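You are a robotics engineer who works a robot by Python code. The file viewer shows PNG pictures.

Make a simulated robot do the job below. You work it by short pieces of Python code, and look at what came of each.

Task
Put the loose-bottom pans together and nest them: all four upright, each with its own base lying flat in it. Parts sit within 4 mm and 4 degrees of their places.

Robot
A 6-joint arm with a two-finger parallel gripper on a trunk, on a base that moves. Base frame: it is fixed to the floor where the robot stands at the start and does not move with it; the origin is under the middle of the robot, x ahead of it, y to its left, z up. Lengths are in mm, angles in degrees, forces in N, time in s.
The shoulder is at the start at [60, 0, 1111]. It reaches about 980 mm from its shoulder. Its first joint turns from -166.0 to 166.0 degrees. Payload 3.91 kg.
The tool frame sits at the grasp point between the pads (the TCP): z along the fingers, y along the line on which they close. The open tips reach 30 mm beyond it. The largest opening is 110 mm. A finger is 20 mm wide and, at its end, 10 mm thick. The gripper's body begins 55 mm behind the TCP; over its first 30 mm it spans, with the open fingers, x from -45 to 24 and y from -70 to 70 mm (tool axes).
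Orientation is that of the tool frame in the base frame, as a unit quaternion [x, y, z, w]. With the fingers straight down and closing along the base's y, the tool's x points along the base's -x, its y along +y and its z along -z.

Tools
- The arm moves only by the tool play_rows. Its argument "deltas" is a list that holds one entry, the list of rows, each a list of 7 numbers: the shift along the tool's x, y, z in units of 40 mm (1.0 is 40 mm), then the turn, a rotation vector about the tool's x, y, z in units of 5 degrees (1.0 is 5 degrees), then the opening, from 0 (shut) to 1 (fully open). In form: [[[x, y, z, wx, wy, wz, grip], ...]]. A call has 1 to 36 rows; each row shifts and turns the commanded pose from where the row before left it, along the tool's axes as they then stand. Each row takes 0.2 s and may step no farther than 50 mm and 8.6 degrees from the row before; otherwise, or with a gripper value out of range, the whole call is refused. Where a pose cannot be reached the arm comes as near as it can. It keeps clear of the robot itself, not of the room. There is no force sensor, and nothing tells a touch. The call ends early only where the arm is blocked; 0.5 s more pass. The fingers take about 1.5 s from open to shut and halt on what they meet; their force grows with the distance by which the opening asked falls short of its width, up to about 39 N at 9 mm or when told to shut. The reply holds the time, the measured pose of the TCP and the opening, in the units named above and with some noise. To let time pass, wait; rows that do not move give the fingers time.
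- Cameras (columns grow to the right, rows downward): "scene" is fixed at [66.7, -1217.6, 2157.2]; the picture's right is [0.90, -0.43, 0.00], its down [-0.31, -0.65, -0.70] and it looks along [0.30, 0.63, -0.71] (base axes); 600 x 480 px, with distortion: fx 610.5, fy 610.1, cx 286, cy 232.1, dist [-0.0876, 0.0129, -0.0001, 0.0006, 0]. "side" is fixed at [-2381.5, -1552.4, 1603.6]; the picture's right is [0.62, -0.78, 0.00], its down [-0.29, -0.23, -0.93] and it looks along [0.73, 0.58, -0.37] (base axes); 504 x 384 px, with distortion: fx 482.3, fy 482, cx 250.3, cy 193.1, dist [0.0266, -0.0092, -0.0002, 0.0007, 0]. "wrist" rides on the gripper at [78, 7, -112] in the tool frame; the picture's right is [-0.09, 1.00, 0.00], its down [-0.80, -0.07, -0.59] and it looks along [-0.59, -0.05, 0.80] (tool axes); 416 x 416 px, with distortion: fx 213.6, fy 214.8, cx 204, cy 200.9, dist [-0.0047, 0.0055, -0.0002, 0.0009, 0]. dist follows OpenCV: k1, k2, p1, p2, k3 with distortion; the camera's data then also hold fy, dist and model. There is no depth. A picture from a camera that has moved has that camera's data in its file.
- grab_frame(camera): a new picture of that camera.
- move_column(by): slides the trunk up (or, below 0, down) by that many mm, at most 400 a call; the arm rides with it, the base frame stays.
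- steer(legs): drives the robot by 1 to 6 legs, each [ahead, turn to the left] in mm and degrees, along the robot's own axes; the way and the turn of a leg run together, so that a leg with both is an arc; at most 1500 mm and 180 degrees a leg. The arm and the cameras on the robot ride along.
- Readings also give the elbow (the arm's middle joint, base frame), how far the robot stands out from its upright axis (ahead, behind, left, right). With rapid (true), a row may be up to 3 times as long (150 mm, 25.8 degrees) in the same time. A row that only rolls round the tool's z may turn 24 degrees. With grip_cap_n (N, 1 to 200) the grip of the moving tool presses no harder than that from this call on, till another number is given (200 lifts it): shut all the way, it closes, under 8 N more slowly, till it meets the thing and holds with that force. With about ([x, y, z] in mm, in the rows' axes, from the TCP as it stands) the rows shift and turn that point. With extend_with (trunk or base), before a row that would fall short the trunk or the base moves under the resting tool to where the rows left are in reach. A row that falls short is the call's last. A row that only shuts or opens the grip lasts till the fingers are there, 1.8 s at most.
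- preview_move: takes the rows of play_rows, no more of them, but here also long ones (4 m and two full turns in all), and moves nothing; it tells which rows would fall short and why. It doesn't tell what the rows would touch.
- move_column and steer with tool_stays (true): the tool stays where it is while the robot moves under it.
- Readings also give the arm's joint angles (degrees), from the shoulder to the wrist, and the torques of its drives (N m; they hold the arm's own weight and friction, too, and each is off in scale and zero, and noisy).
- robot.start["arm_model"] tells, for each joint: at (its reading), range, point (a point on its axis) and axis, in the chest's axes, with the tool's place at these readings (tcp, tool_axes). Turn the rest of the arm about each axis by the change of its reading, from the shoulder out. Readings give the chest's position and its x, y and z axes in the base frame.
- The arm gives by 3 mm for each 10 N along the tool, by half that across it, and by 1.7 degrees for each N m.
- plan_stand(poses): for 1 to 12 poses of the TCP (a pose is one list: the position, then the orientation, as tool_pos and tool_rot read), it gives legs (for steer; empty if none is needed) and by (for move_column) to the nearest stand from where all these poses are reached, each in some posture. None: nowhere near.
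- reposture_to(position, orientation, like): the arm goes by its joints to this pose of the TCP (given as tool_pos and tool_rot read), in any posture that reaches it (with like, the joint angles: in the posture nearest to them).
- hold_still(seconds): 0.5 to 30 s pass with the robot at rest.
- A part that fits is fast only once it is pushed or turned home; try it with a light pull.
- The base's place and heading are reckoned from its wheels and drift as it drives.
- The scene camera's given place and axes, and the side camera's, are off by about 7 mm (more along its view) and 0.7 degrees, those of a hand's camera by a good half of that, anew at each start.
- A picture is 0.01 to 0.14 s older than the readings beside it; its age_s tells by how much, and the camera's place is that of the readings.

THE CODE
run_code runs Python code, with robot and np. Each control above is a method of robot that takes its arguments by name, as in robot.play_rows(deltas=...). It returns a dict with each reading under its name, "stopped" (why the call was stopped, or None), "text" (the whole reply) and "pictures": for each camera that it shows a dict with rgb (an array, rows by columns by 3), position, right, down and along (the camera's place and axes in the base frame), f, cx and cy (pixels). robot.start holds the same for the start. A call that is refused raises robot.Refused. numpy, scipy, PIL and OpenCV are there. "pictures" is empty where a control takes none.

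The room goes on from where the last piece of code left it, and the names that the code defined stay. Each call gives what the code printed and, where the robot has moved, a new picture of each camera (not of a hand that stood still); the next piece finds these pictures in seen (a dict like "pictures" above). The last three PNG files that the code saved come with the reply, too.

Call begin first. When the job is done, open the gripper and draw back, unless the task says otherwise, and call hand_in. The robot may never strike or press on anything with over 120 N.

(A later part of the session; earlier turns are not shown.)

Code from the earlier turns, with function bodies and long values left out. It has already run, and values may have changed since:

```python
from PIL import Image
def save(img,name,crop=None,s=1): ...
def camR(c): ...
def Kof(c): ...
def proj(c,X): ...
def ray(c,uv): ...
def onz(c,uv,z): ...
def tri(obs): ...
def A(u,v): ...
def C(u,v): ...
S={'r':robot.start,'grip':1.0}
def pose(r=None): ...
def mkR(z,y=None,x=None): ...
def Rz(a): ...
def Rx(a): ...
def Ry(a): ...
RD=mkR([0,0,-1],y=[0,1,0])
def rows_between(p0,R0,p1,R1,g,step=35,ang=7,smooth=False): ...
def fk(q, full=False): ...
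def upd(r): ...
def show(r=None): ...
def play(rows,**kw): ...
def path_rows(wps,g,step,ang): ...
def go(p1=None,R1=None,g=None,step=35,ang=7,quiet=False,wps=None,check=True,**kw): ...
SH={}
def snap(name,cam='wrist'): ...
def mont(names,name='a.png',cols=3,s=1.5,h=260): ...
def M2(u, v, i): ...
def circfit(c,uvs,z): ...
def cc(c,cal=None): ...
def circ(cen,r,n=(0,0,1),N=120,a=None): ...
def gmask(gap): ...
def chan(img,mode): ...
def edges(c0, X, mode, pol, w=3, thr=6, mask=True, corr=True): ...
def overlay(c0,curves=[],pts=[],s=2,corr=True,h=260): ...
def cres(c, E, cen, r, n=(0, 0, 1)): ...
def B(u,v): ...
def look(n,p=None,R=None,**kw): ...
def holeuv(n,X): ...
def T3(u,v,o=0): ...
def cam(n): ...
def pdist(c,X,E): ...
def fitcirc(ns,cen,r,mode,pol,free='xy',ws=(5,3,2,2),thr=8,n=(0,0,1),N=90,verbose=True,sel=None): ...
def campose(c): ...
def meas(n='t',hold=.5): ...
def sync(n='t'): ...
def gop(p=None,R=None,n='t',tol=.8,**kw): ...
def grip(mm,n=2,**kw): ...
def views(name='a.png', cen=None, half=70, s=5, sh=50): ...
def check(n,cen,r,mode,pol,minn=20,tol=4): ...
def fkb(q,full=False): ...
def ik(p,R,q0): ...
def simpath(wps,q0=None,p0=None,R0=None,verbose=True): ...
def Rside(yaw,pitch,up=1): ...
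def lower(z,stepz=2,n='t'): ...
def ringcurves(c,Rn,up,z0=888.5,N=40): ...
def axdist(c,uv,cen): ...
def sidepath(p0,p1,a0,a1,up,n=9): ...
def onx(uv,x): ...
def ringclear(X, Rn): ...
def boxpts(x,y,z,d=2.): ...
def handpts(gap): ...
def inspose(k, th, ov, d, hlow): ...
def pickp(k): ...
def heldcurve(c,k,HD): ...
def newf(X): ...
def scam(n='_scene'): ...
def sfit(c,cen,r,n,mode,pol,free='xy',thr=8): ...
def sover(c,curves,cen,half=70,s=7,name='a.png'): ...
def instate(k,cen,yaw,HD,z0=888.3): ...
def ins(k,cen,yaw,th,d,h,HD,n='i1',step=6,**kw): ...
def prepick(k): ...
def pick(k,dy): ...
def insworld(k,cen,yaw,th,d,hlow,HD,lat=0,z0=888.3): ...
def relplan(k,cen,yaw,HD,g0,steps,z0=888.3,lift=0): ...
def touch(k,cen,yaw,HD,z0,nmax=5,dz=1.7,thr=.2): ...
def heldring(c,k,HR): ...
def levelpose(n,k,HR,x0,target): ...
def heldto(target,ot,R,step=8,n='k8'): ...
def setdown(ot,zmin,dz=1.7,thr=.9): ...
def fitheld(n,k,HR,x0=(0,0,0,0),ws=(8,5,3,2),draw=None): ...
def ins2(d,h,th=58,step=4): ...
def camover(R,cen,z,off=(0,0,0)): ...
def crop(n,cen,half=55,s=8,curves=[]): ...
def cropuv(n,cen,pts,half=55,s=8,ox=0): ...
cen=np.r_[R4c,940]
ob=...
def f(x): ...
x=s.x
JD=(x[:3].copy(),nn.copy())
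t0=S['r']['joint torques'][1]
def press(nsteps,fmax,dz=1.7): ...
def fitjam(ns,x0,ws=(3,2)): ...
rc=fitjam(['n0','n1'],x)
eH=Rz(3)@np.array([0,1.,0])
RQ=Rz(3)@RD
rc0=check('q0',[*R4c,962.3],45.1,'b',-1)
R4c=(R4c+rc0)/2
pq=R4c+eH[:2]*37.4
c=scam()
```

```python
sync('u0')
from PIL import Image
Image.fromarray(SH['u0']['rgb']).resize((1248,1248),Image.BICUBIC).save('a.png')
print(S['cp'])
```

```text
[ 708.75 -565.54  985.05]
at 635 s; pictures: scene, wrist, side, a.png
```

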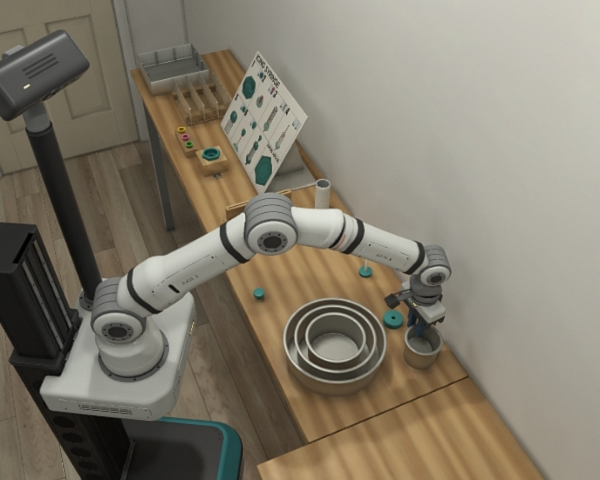

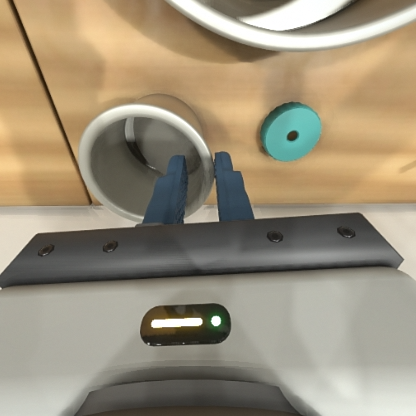

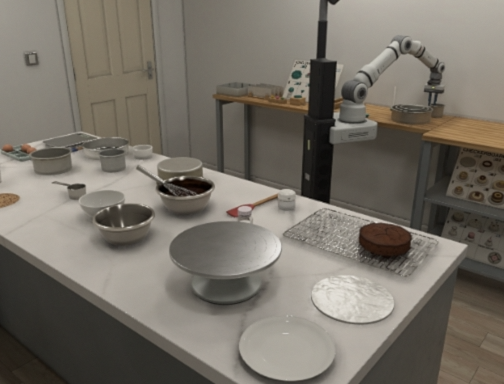

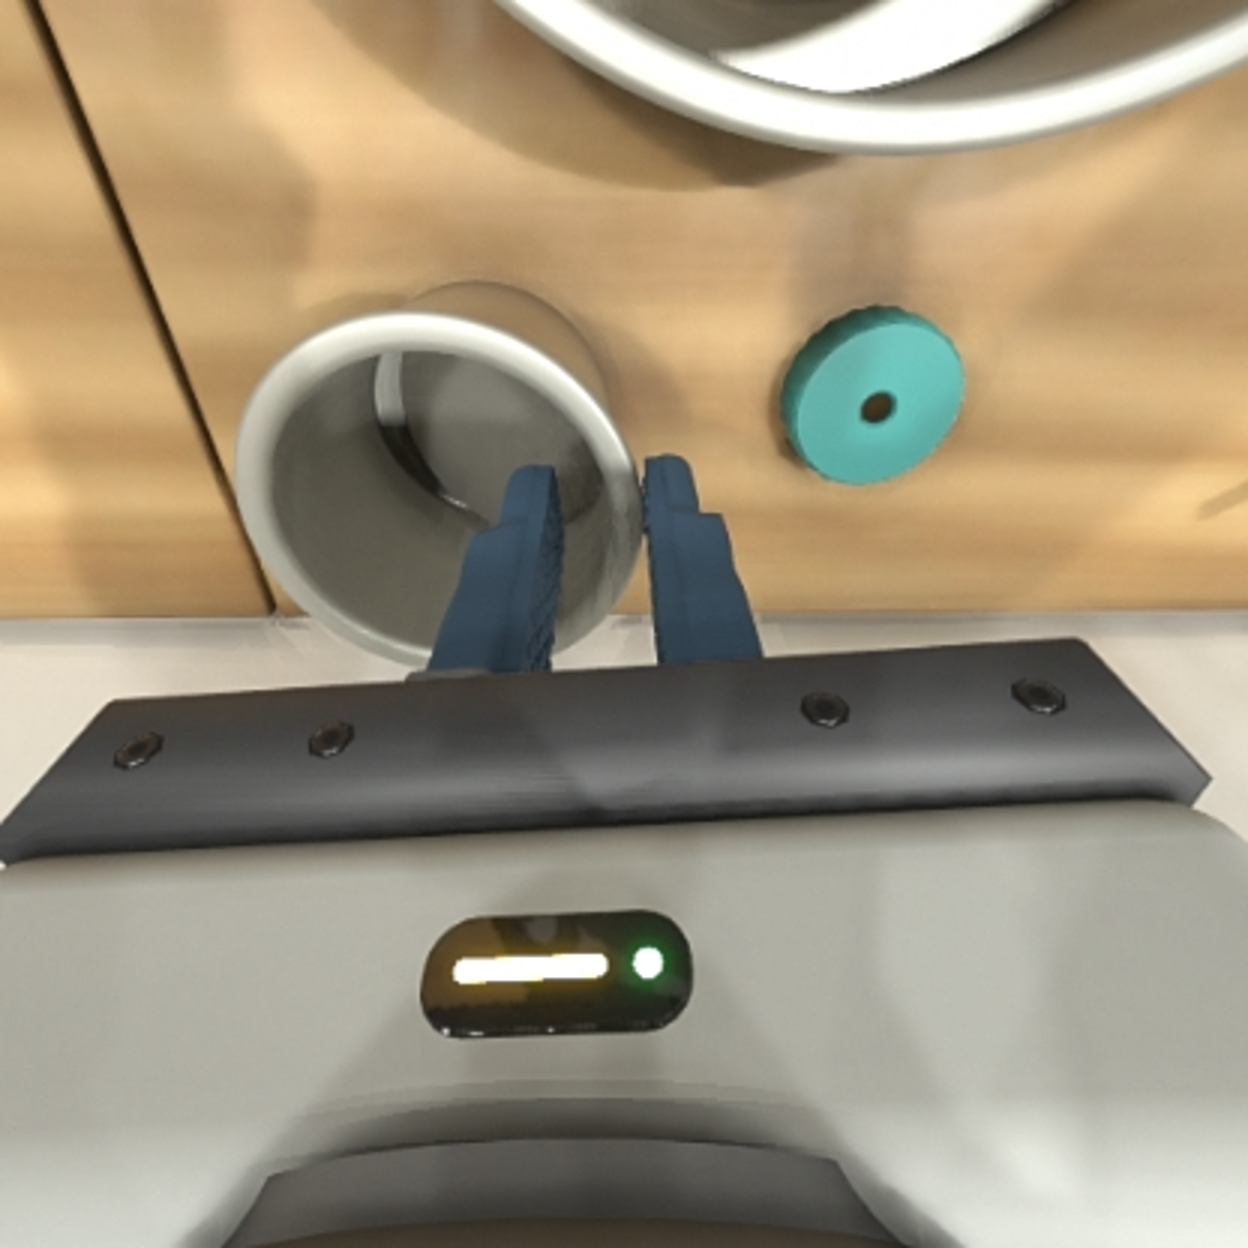

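```python
RQ=Rz(3)@RD
gop([pq[0],pq[1]-.3,984],RQ,n='u1')
go([pq[0],pq[1]-.3,958],RQ,step=8,quiet=True);sync('u2');print(S['cp']-[*pq,0],S['r']['joint torques'])
mont([crop('u1',[*R4c,930],half=90,s=4),crop('u2',[*R4c,930],half=90,s=4)],'a.png',2)
```

```text
at [ 707.47 -562.65  983.89] e [ 0.03  0.77 -0.11] a [-0.05  0.04  0.06] gap 19.3 q [-10.7, 49.5, 0.0, 70.7, -0.2, 59.8, -22.6]
[ -0.2   -2.03 957.41] [-0.36, -28.05, -0.14, -8.51, -0.13, 0.02, 0.03]
at 637 s; pictures: scene, wrist, side, a.png
```

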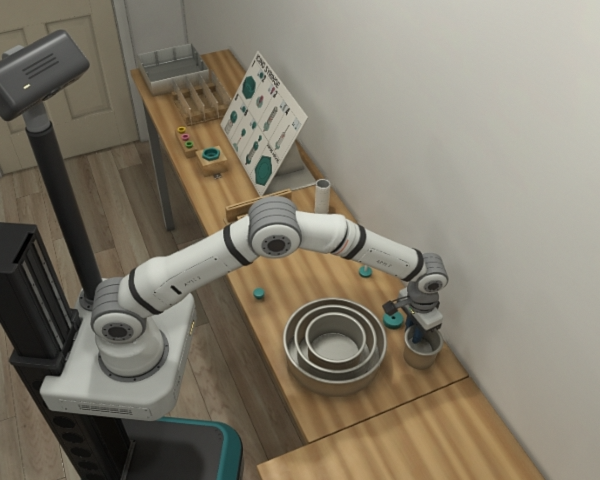

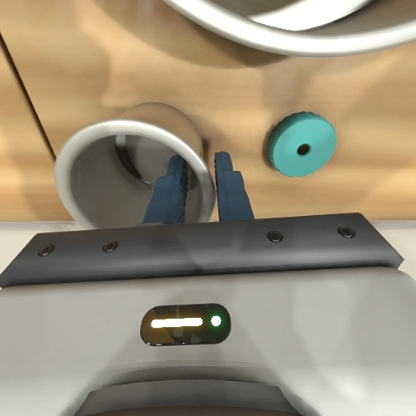

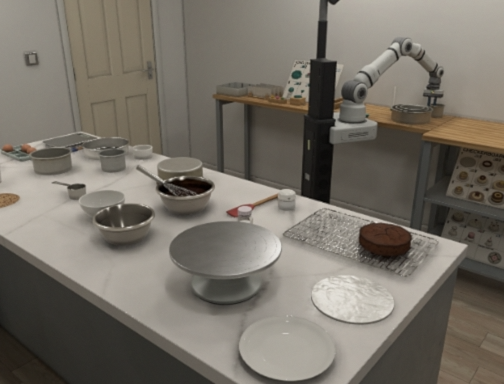

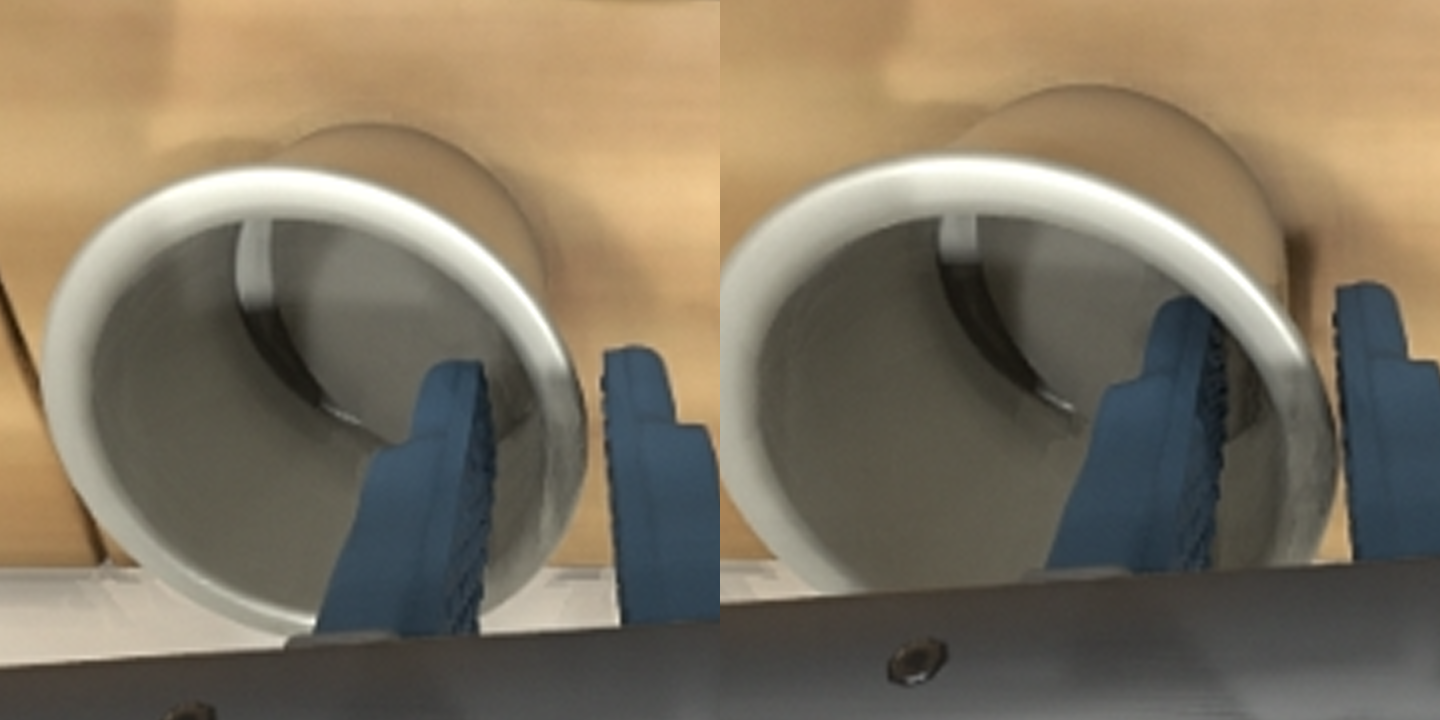

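```python
t0=S['r']['joint torques'][1]
cp=np.array([pq[0],pq[1]-.8,957.4])
for z in np.arange(954.5,945,-1.7):
    go([cp[0],cp[1],z],RQ,quiet=True);sync('u3');f_=(S['r']['joint torques'][1]-t0)/.68
    print(z,S['cp']-[*pq,0],'f %.1f'%f_)
    if f_>1.5:break
mont([crop('u2',[*R4c,930],half=90,s=4),crop('u3',[*R4c,930],half=90,s=4)],'a.png',2)
```

```text
954.5 [  0.18  -0.54 955.95] f 0.5
952.8 [  0.33  -0.2  951.41] f 0.3
951.0999999999999 [  0.76  -0.91 951.07] f 0.3
949.3999999999999 [ -1.01   0.07 950.63] f 3.0
at 641 s; pictures: scene, wrist, side, a.png
```

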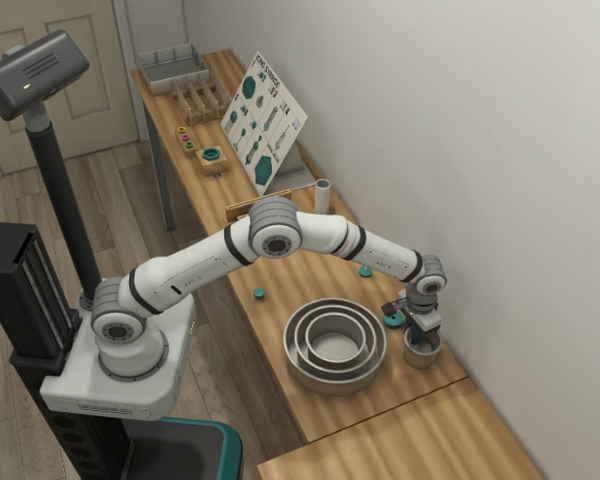

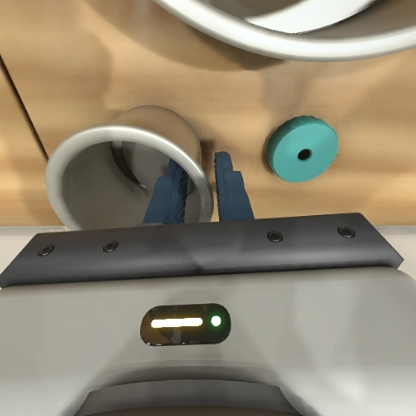

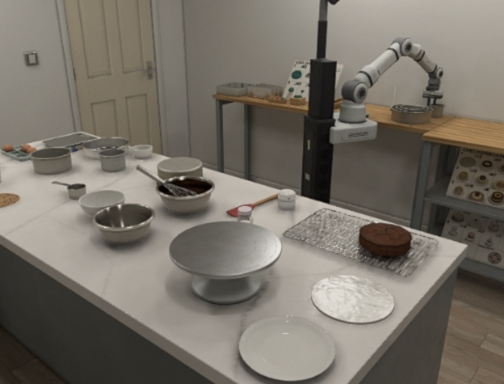

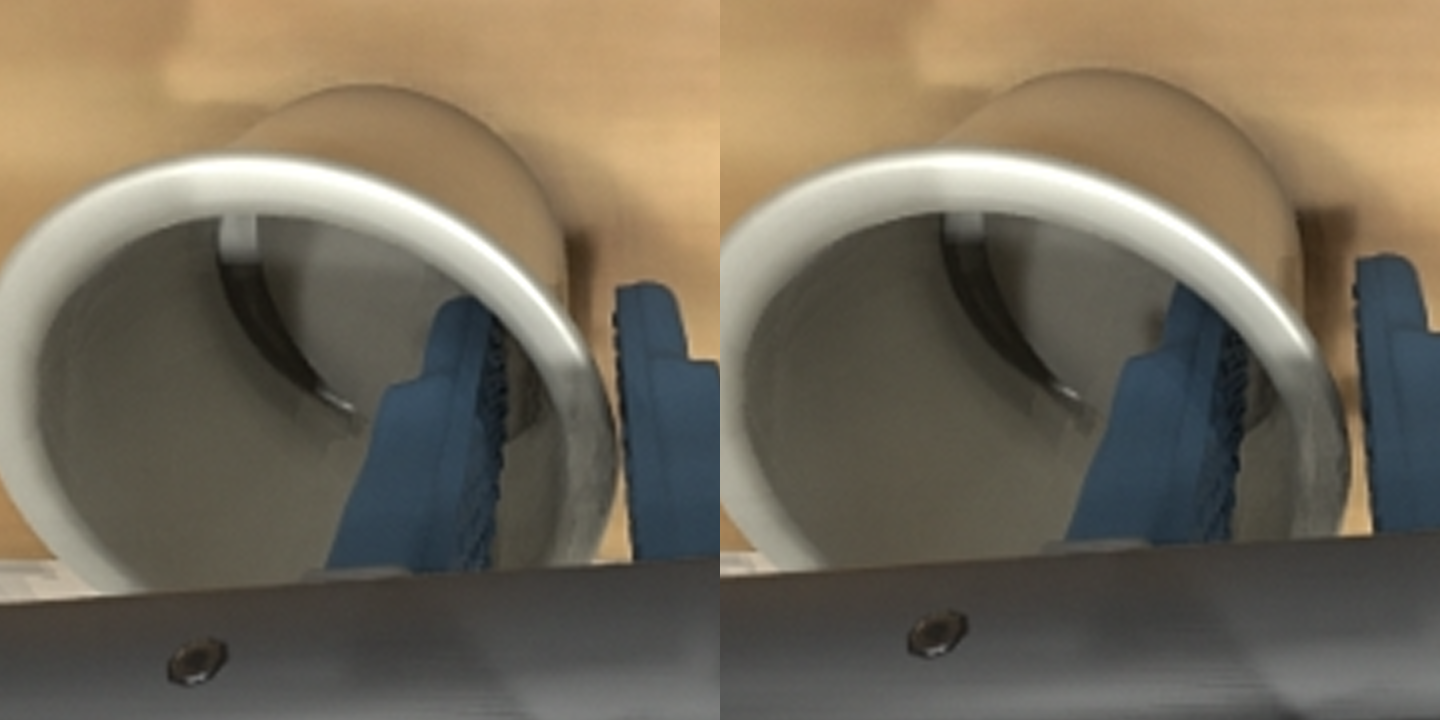

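```python
grip(15.5,n=3,grip_cap_n=12);sync('u4');print(S['cp']-[*pq,0],(S['r']['joint torques'][1]-t0)/.68)
grip(12,n=3);sync('u5');print(S['cp']-[*pq,0],(S['r']['joint torques'][1]-t0)/.68)
mont([crop(n,[*R4c,930],half=100,s=3) for n in('u3','u4','u5')],'a.png',3)
views('b.png',[*R4c,930],half=40,sh=25)
```

```text
gap 17.3 pos [706.5, -561.1, 950.7] tq [-0.28, -27.32, -0.32, -7.83, -0.05, -0.1, 0.02]
[ -0.36  -0.42 949.62] -0.07352941176470693
gap 14.1 pos [707.2, -562.6, 952.0] tq [0.8, -23.99, -0.25, -6.91, -0.04, -0.03, -0.04]
[ -1.27   0.09 952.12] 5.573529411764704
at 645 s; pictures: scene, wrist, side, a.png, b.png
```

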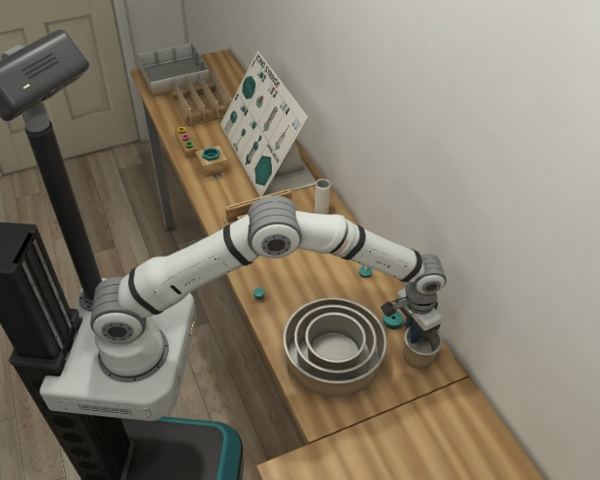

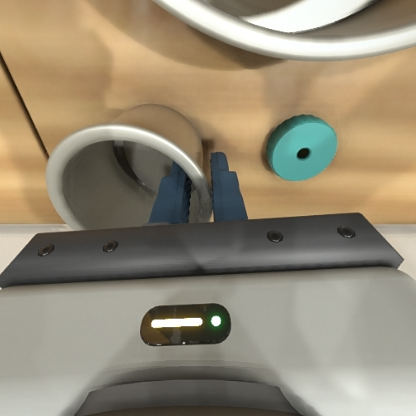

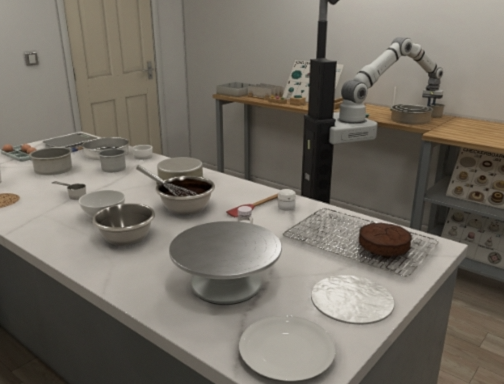

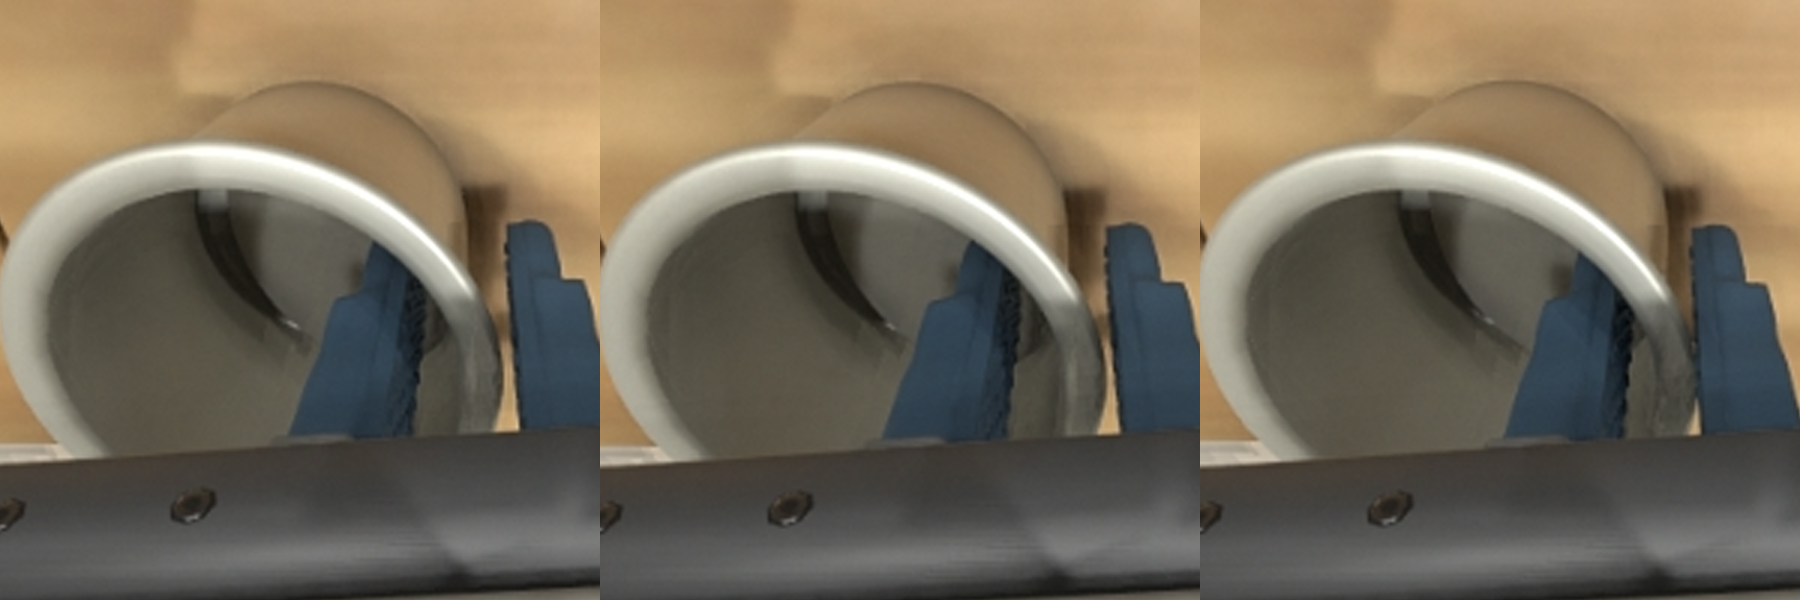

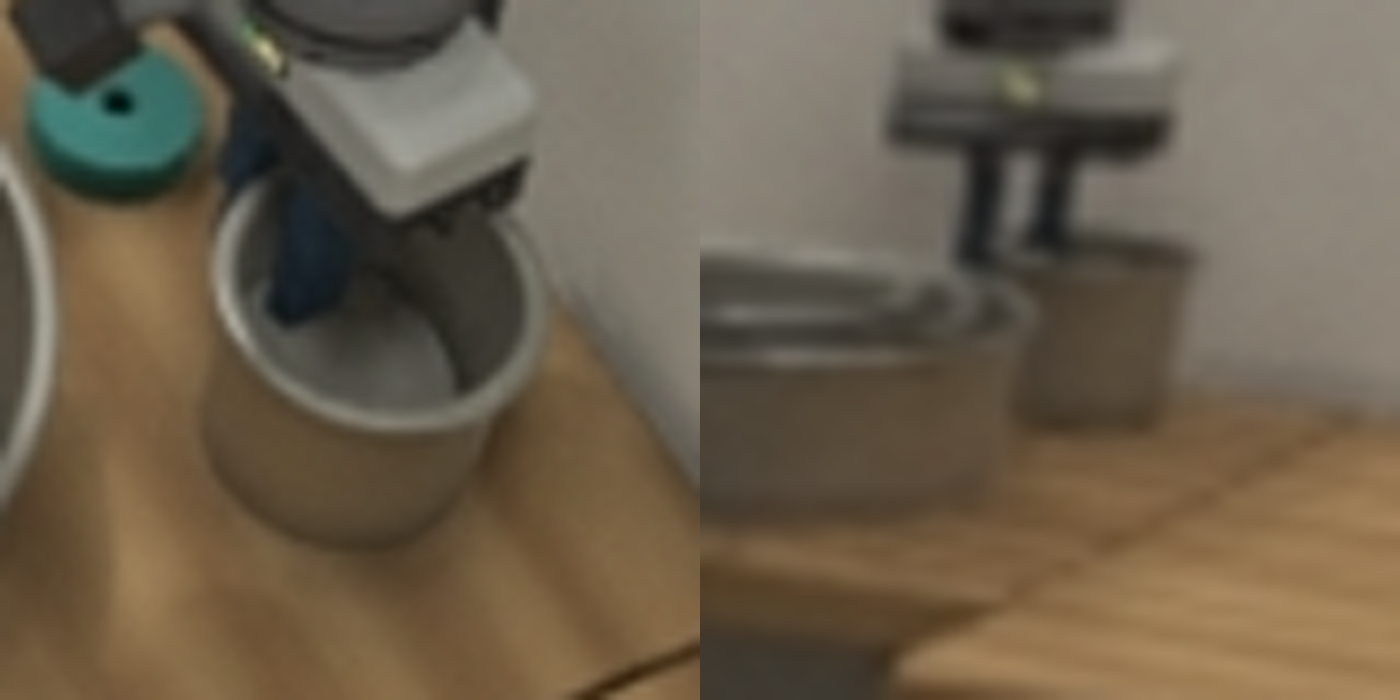

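```python
go(S['cp']-[0,0,1.8],RQ,quiet=True);sync('u6');print(S['cp']-[*pq,0],(S['r']['joint torques'][1]-t0)/.68)
grip(7,n=4,grip_cap_n=25);sync('u7');print(S['cp']-[*pq,0],(S['r']['joint torques'][1]-t0)/.68,S['r']['finger_gap'])
mont([crop(n,[*R4c,930],half=100,s=3) for n in('u5','u6','u7')],'a.png',3)
views('b.png',[*R4c,930],half=40,sh=25)
```

```text
[ -0.74   1.53 950.6 ] 6.720588235294118
gap 8.8 pos [707.4, -562.1, 949.7] tq [0.39, -25.04, -0.43, -7.48, 0.0, 0.09, 0.0]
[ -0.43   1.21 949.67] 4.073529411764705 8.8
at 648 s; pictures: scene, wrist, side, a.png, b.png
```

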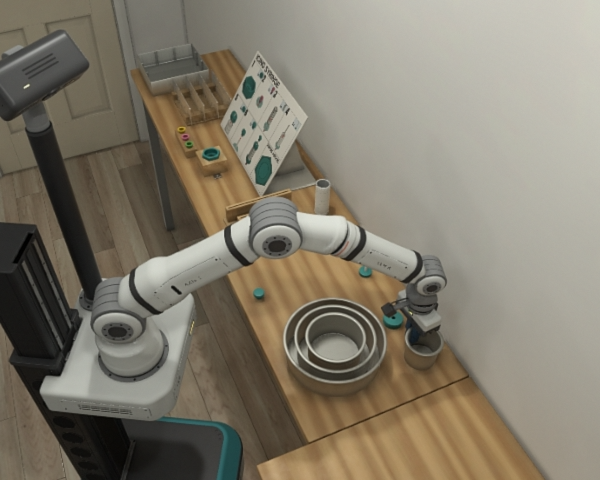

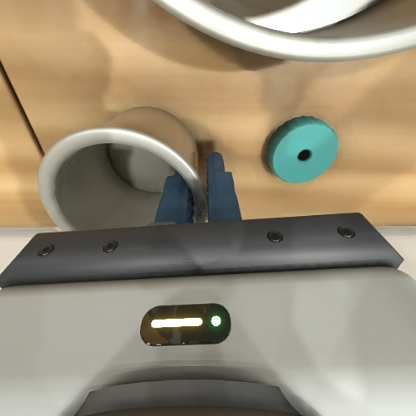

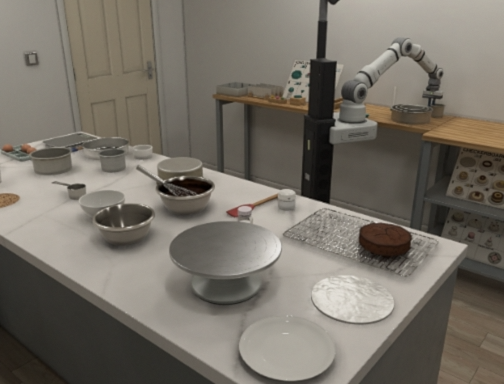

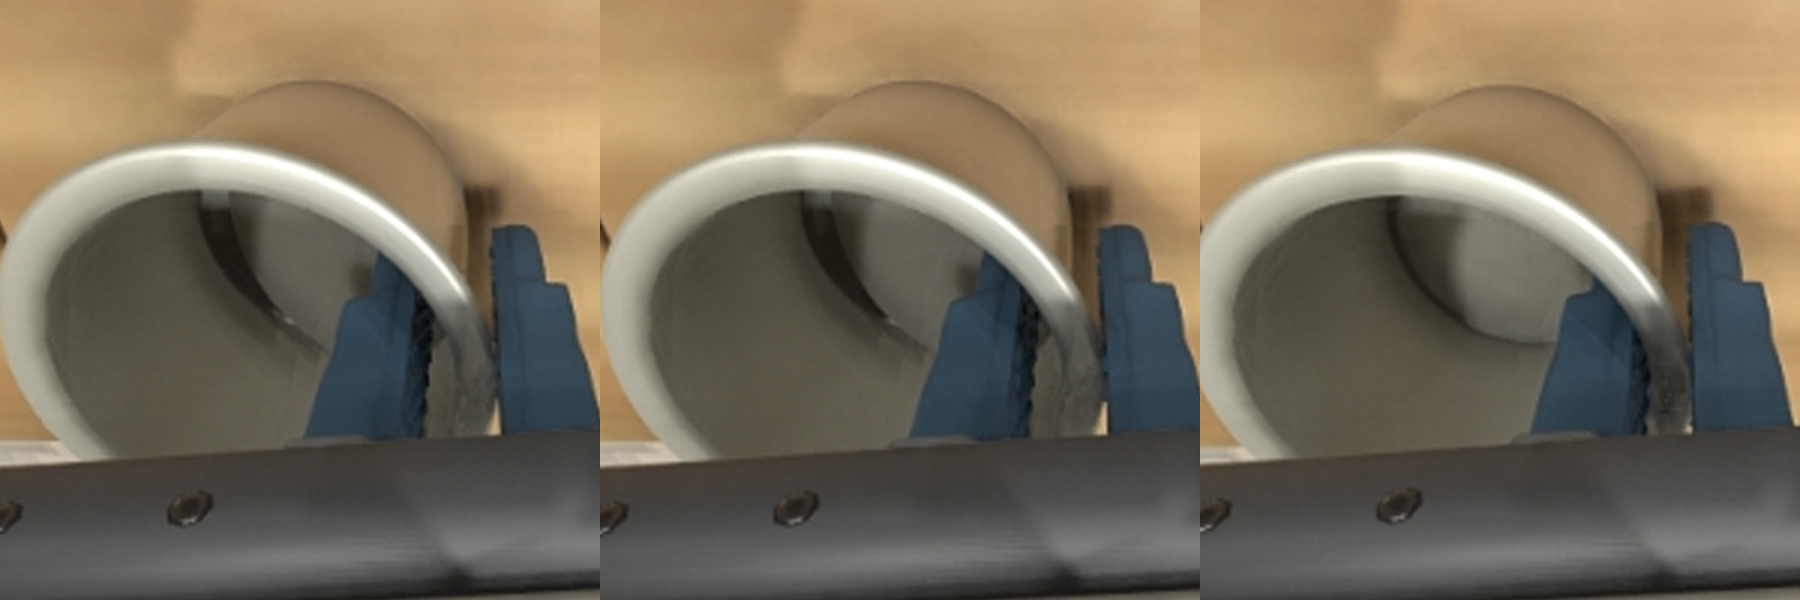

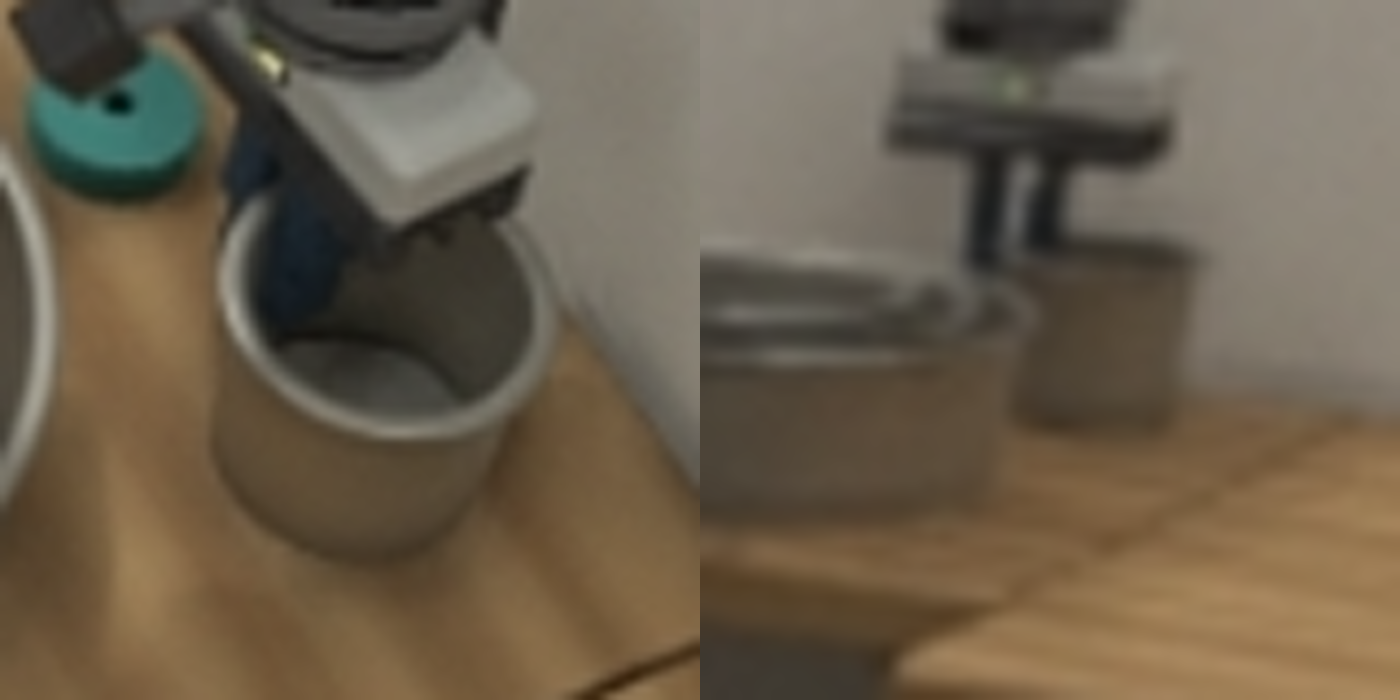

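```python
grip(22,n=4,grip_cap_n=200);sync('u8')
go([S['cp'][0],S['cp'][1],1020],RQ,step=12,quiet=True);sync('u9')
print(S['cp'])
# view from above: camera over the ring's centre
Rv=RD@Ry(0)
c=cc(SH['u9']);print(c['position'],c['along'])
R4n=check('u9',[R4c[0],R4c[1]-3,962.3],45.1,'b',-1,tol=8)
mont([crop(n,[*R4n,930],half=100,s=4) for n in('u8','u9')],'a.png',2)
views('b.png',[*R4n,930],half=40,sh=25)
```

```text
gap 22.0 pos [707.1, -562.6, 949.2] tq [-0.22, -27.96, -0.3, -8.57, -0.12, 0.02, 0.0]
[ 706.18 -563.85 1019.08]
[ 635.66 -559.86 1126.96] [ 0.59 -0.01 -0.81]
check [ 708.59 -604.58  962.3    45.1 ] good 55 of 55
at 652 s; pictures: scene, wrist, side, a.png, b.png
```

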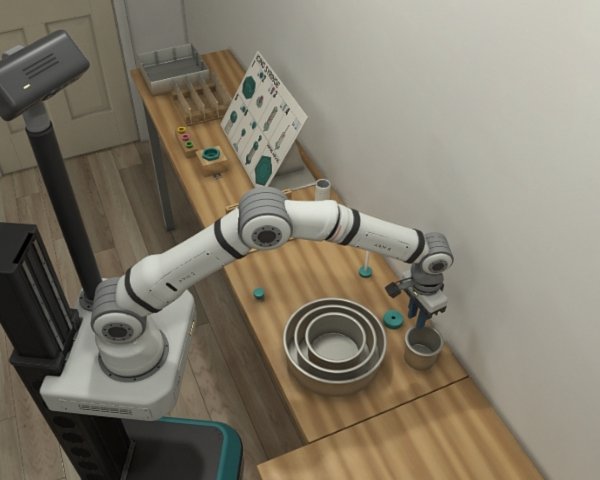

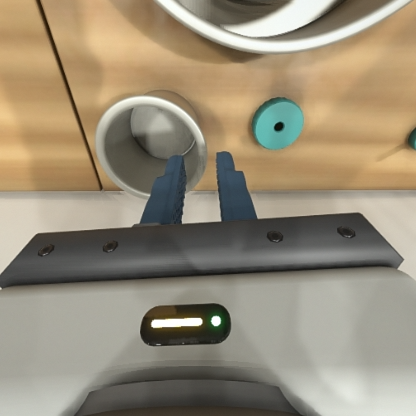

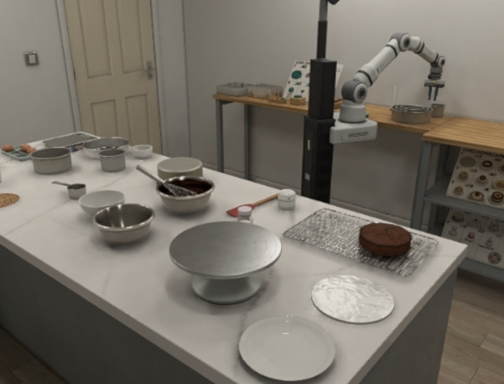

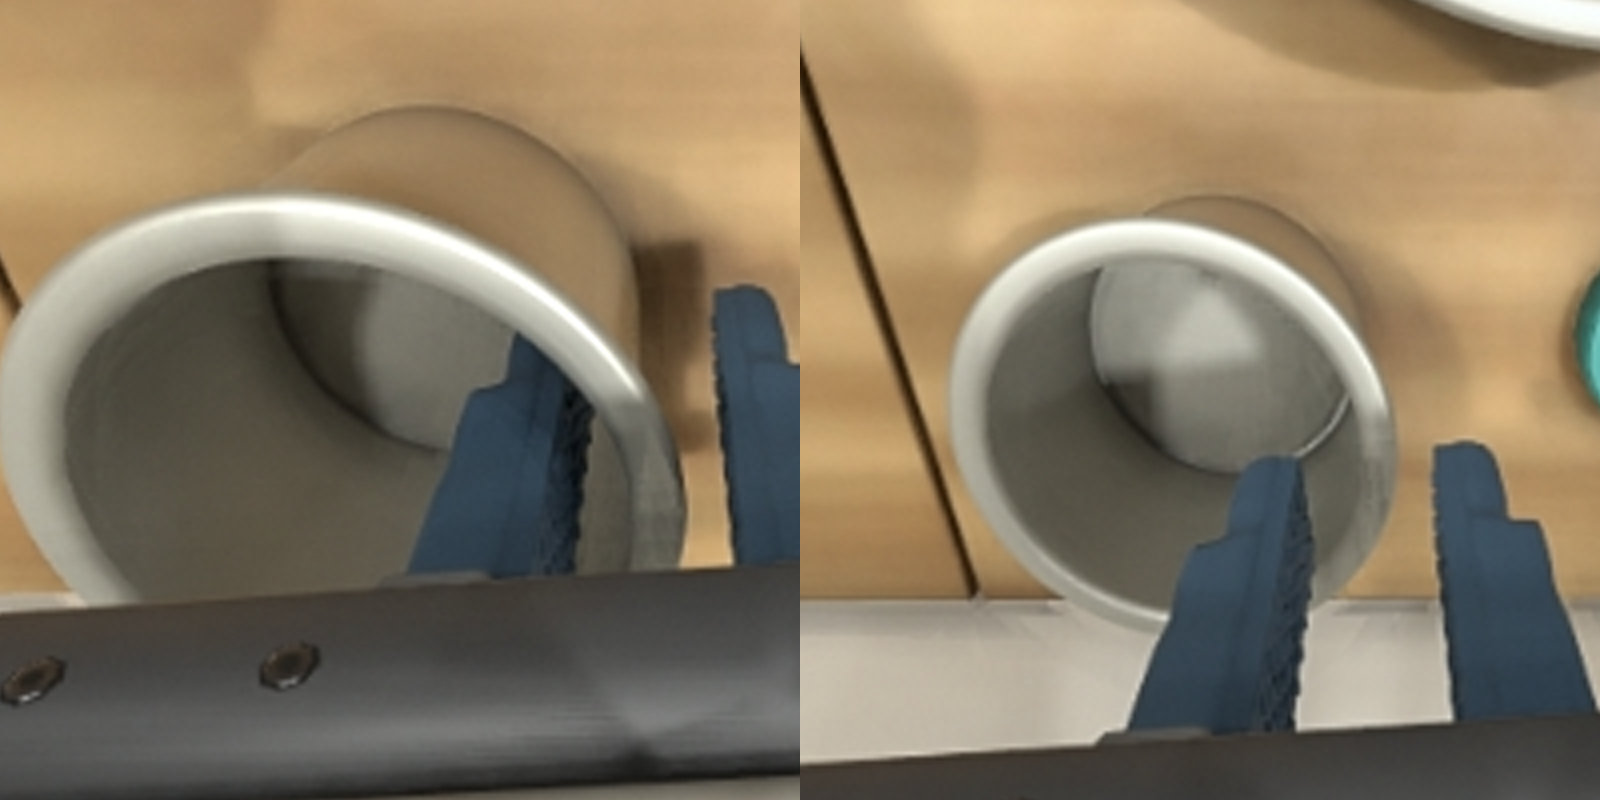

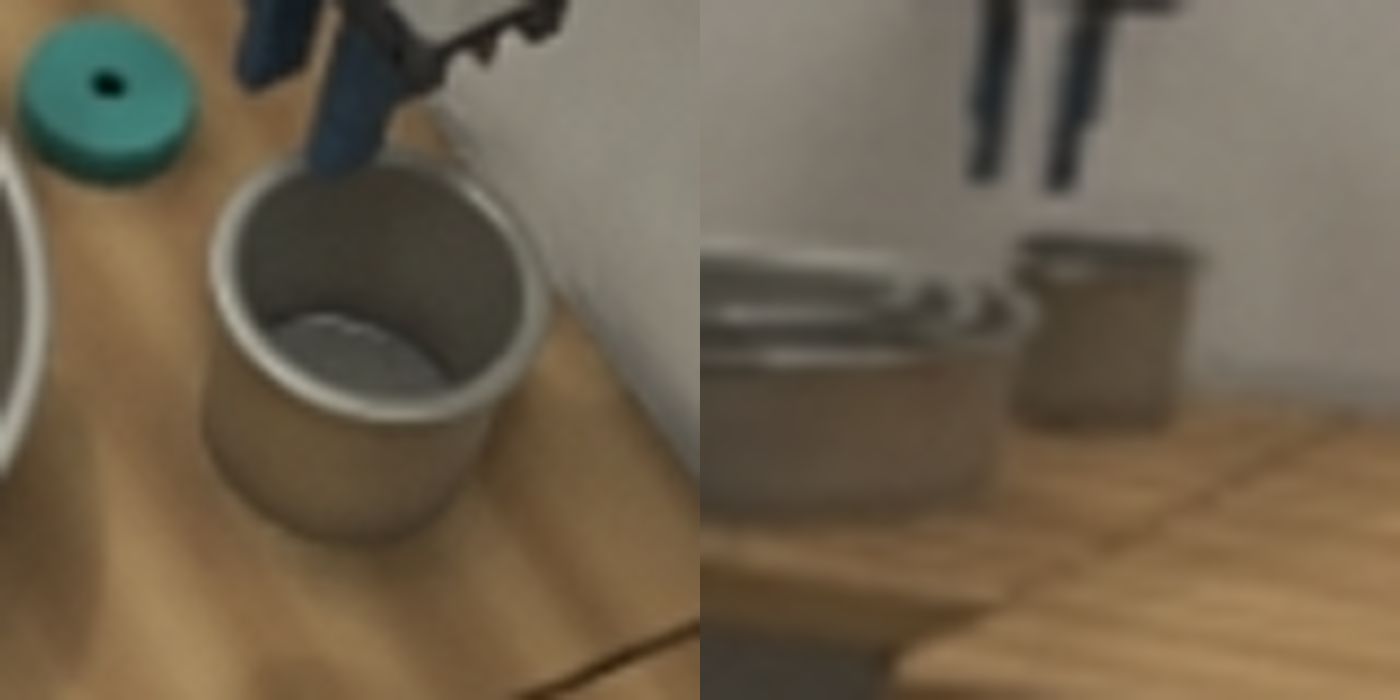

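```python
R4c=np.array(R4n)
gop([R4c[0],R4c[1],1030],RD,n='v0',g=1.0)
grip(110,n=3);sync('v0')
R4c=check('v0',[*R4c,962.3],45.1,'b',-1)
fl=lambda c,z,r:circ([*c,z],r,N=36)
mont([crop('u9',[*R4c,905],half=50,s=8,curves=[fl(R4c,892.6,35.9)]),crop('v0',[*R4c,905],half=50,s=8,curves=[fl(R4c,892.6,35.9)])],'a.png',2)
c=scam();sover(c,[fl(R4c+[-1,0],892.6,35.9),fl(R4c+[-1,0],962.3,45.1)],[*R4c,930],half=35,s=12,name='b.png');
```

```text
at [ 709.13 -604.6  1030.46] e [ 0.54 -0.02  0.46] a [-0.24 -0.26  0.31] gap 109.9 q [-7.5, 48.9, 0.0, 64.2, 0.0, 66.5, -23.2]
gap 109.9 pos [709.6, -604.0, 1029.6] tq [-0.36, -27.42, -0.37, -9.04, -0.08, -0.02, 0.01]
check [ 709.59 -605.14  962.3    45.1 ] good 45 of 65
at 656 s; pictures: scene, wrist, side, a.png, b.png
```

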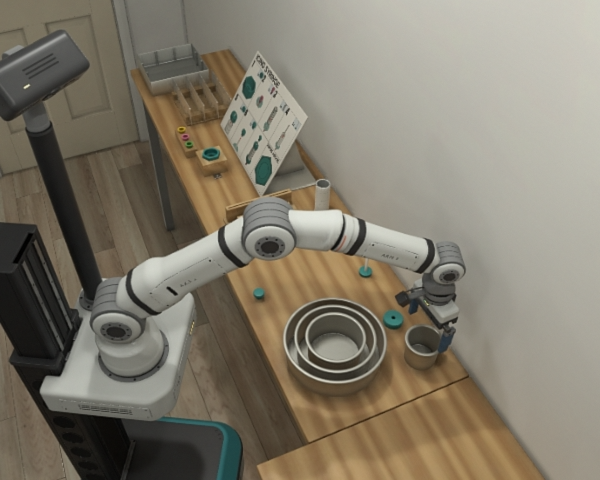

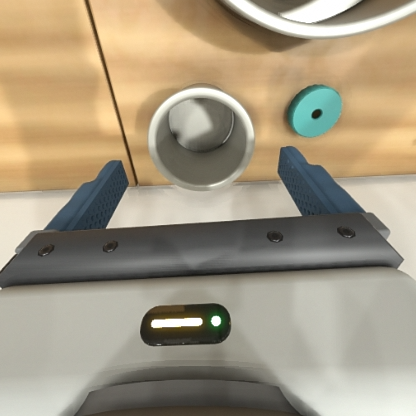

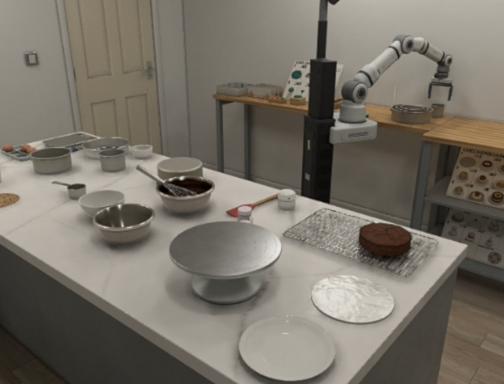

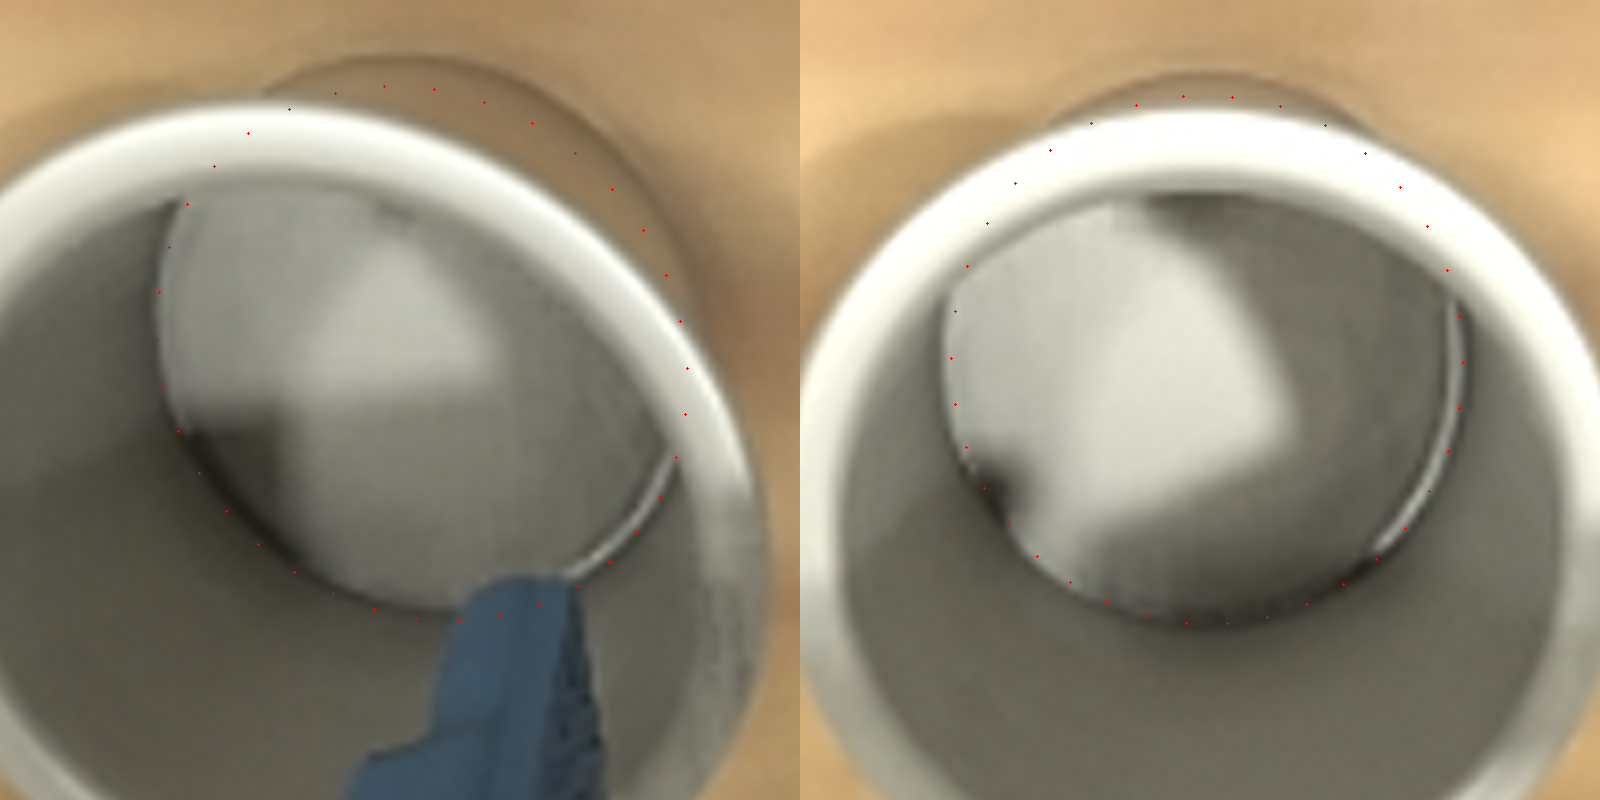

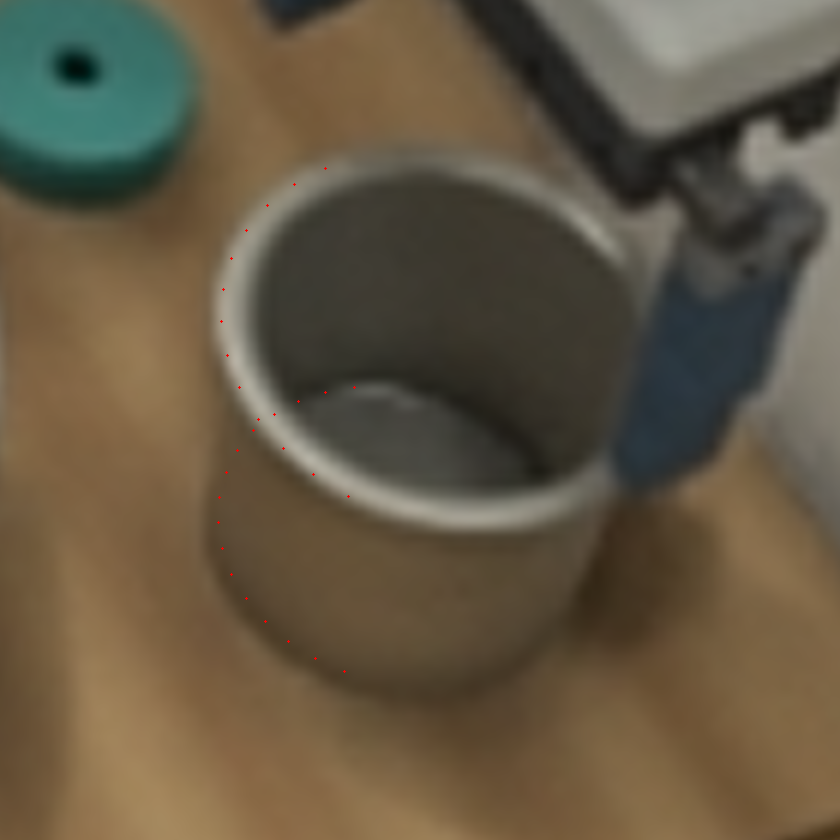

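```python
R4c=np.array([709.2,-604.9])
gop([R4c[0],R4c[1],1000],RD,n='v1',step=15)
R4c=check('v1',[*R4c,962.3],45.1,'b',-1)
gop([R4c[0],R4c[1],975],RD,n='v2',step=10)
print(check('v2',[*R4c,962.3],45.1,'b',-1))
mont([overlay(SH[n],[circ([*R4c,962.3],45.1,N=40)],s=2) for n in('v1','v2')],'a.png',2)
```

```text
at [ 709.5  -606.96 1000.01] e [ 0.3  -2.06  0.01] a [-0.22 -0.29 -0.26] gap 109.9 q [-7.3, 51.0, 0.0, 65.1, 0.0, 63.6, -22.8]
check [ 709.56 -604.96  962.3    45.1 ] good 48 of 55
at [ 709.65 -605.26  974.75] e [ 0.1  -0.29 -0.25] a [ 0.07  0.08 -0.23] gap 109.9 q [-7.4, 52.8, 0.0, 65.6, 0.0, 61.7, -22.8]
check [ 709.64 -604.24  962.3    45.1 ] good 36 of 39
[ 709.64 -604.24]
at 664 s; pictures: scene, wrist, side, a.png
```

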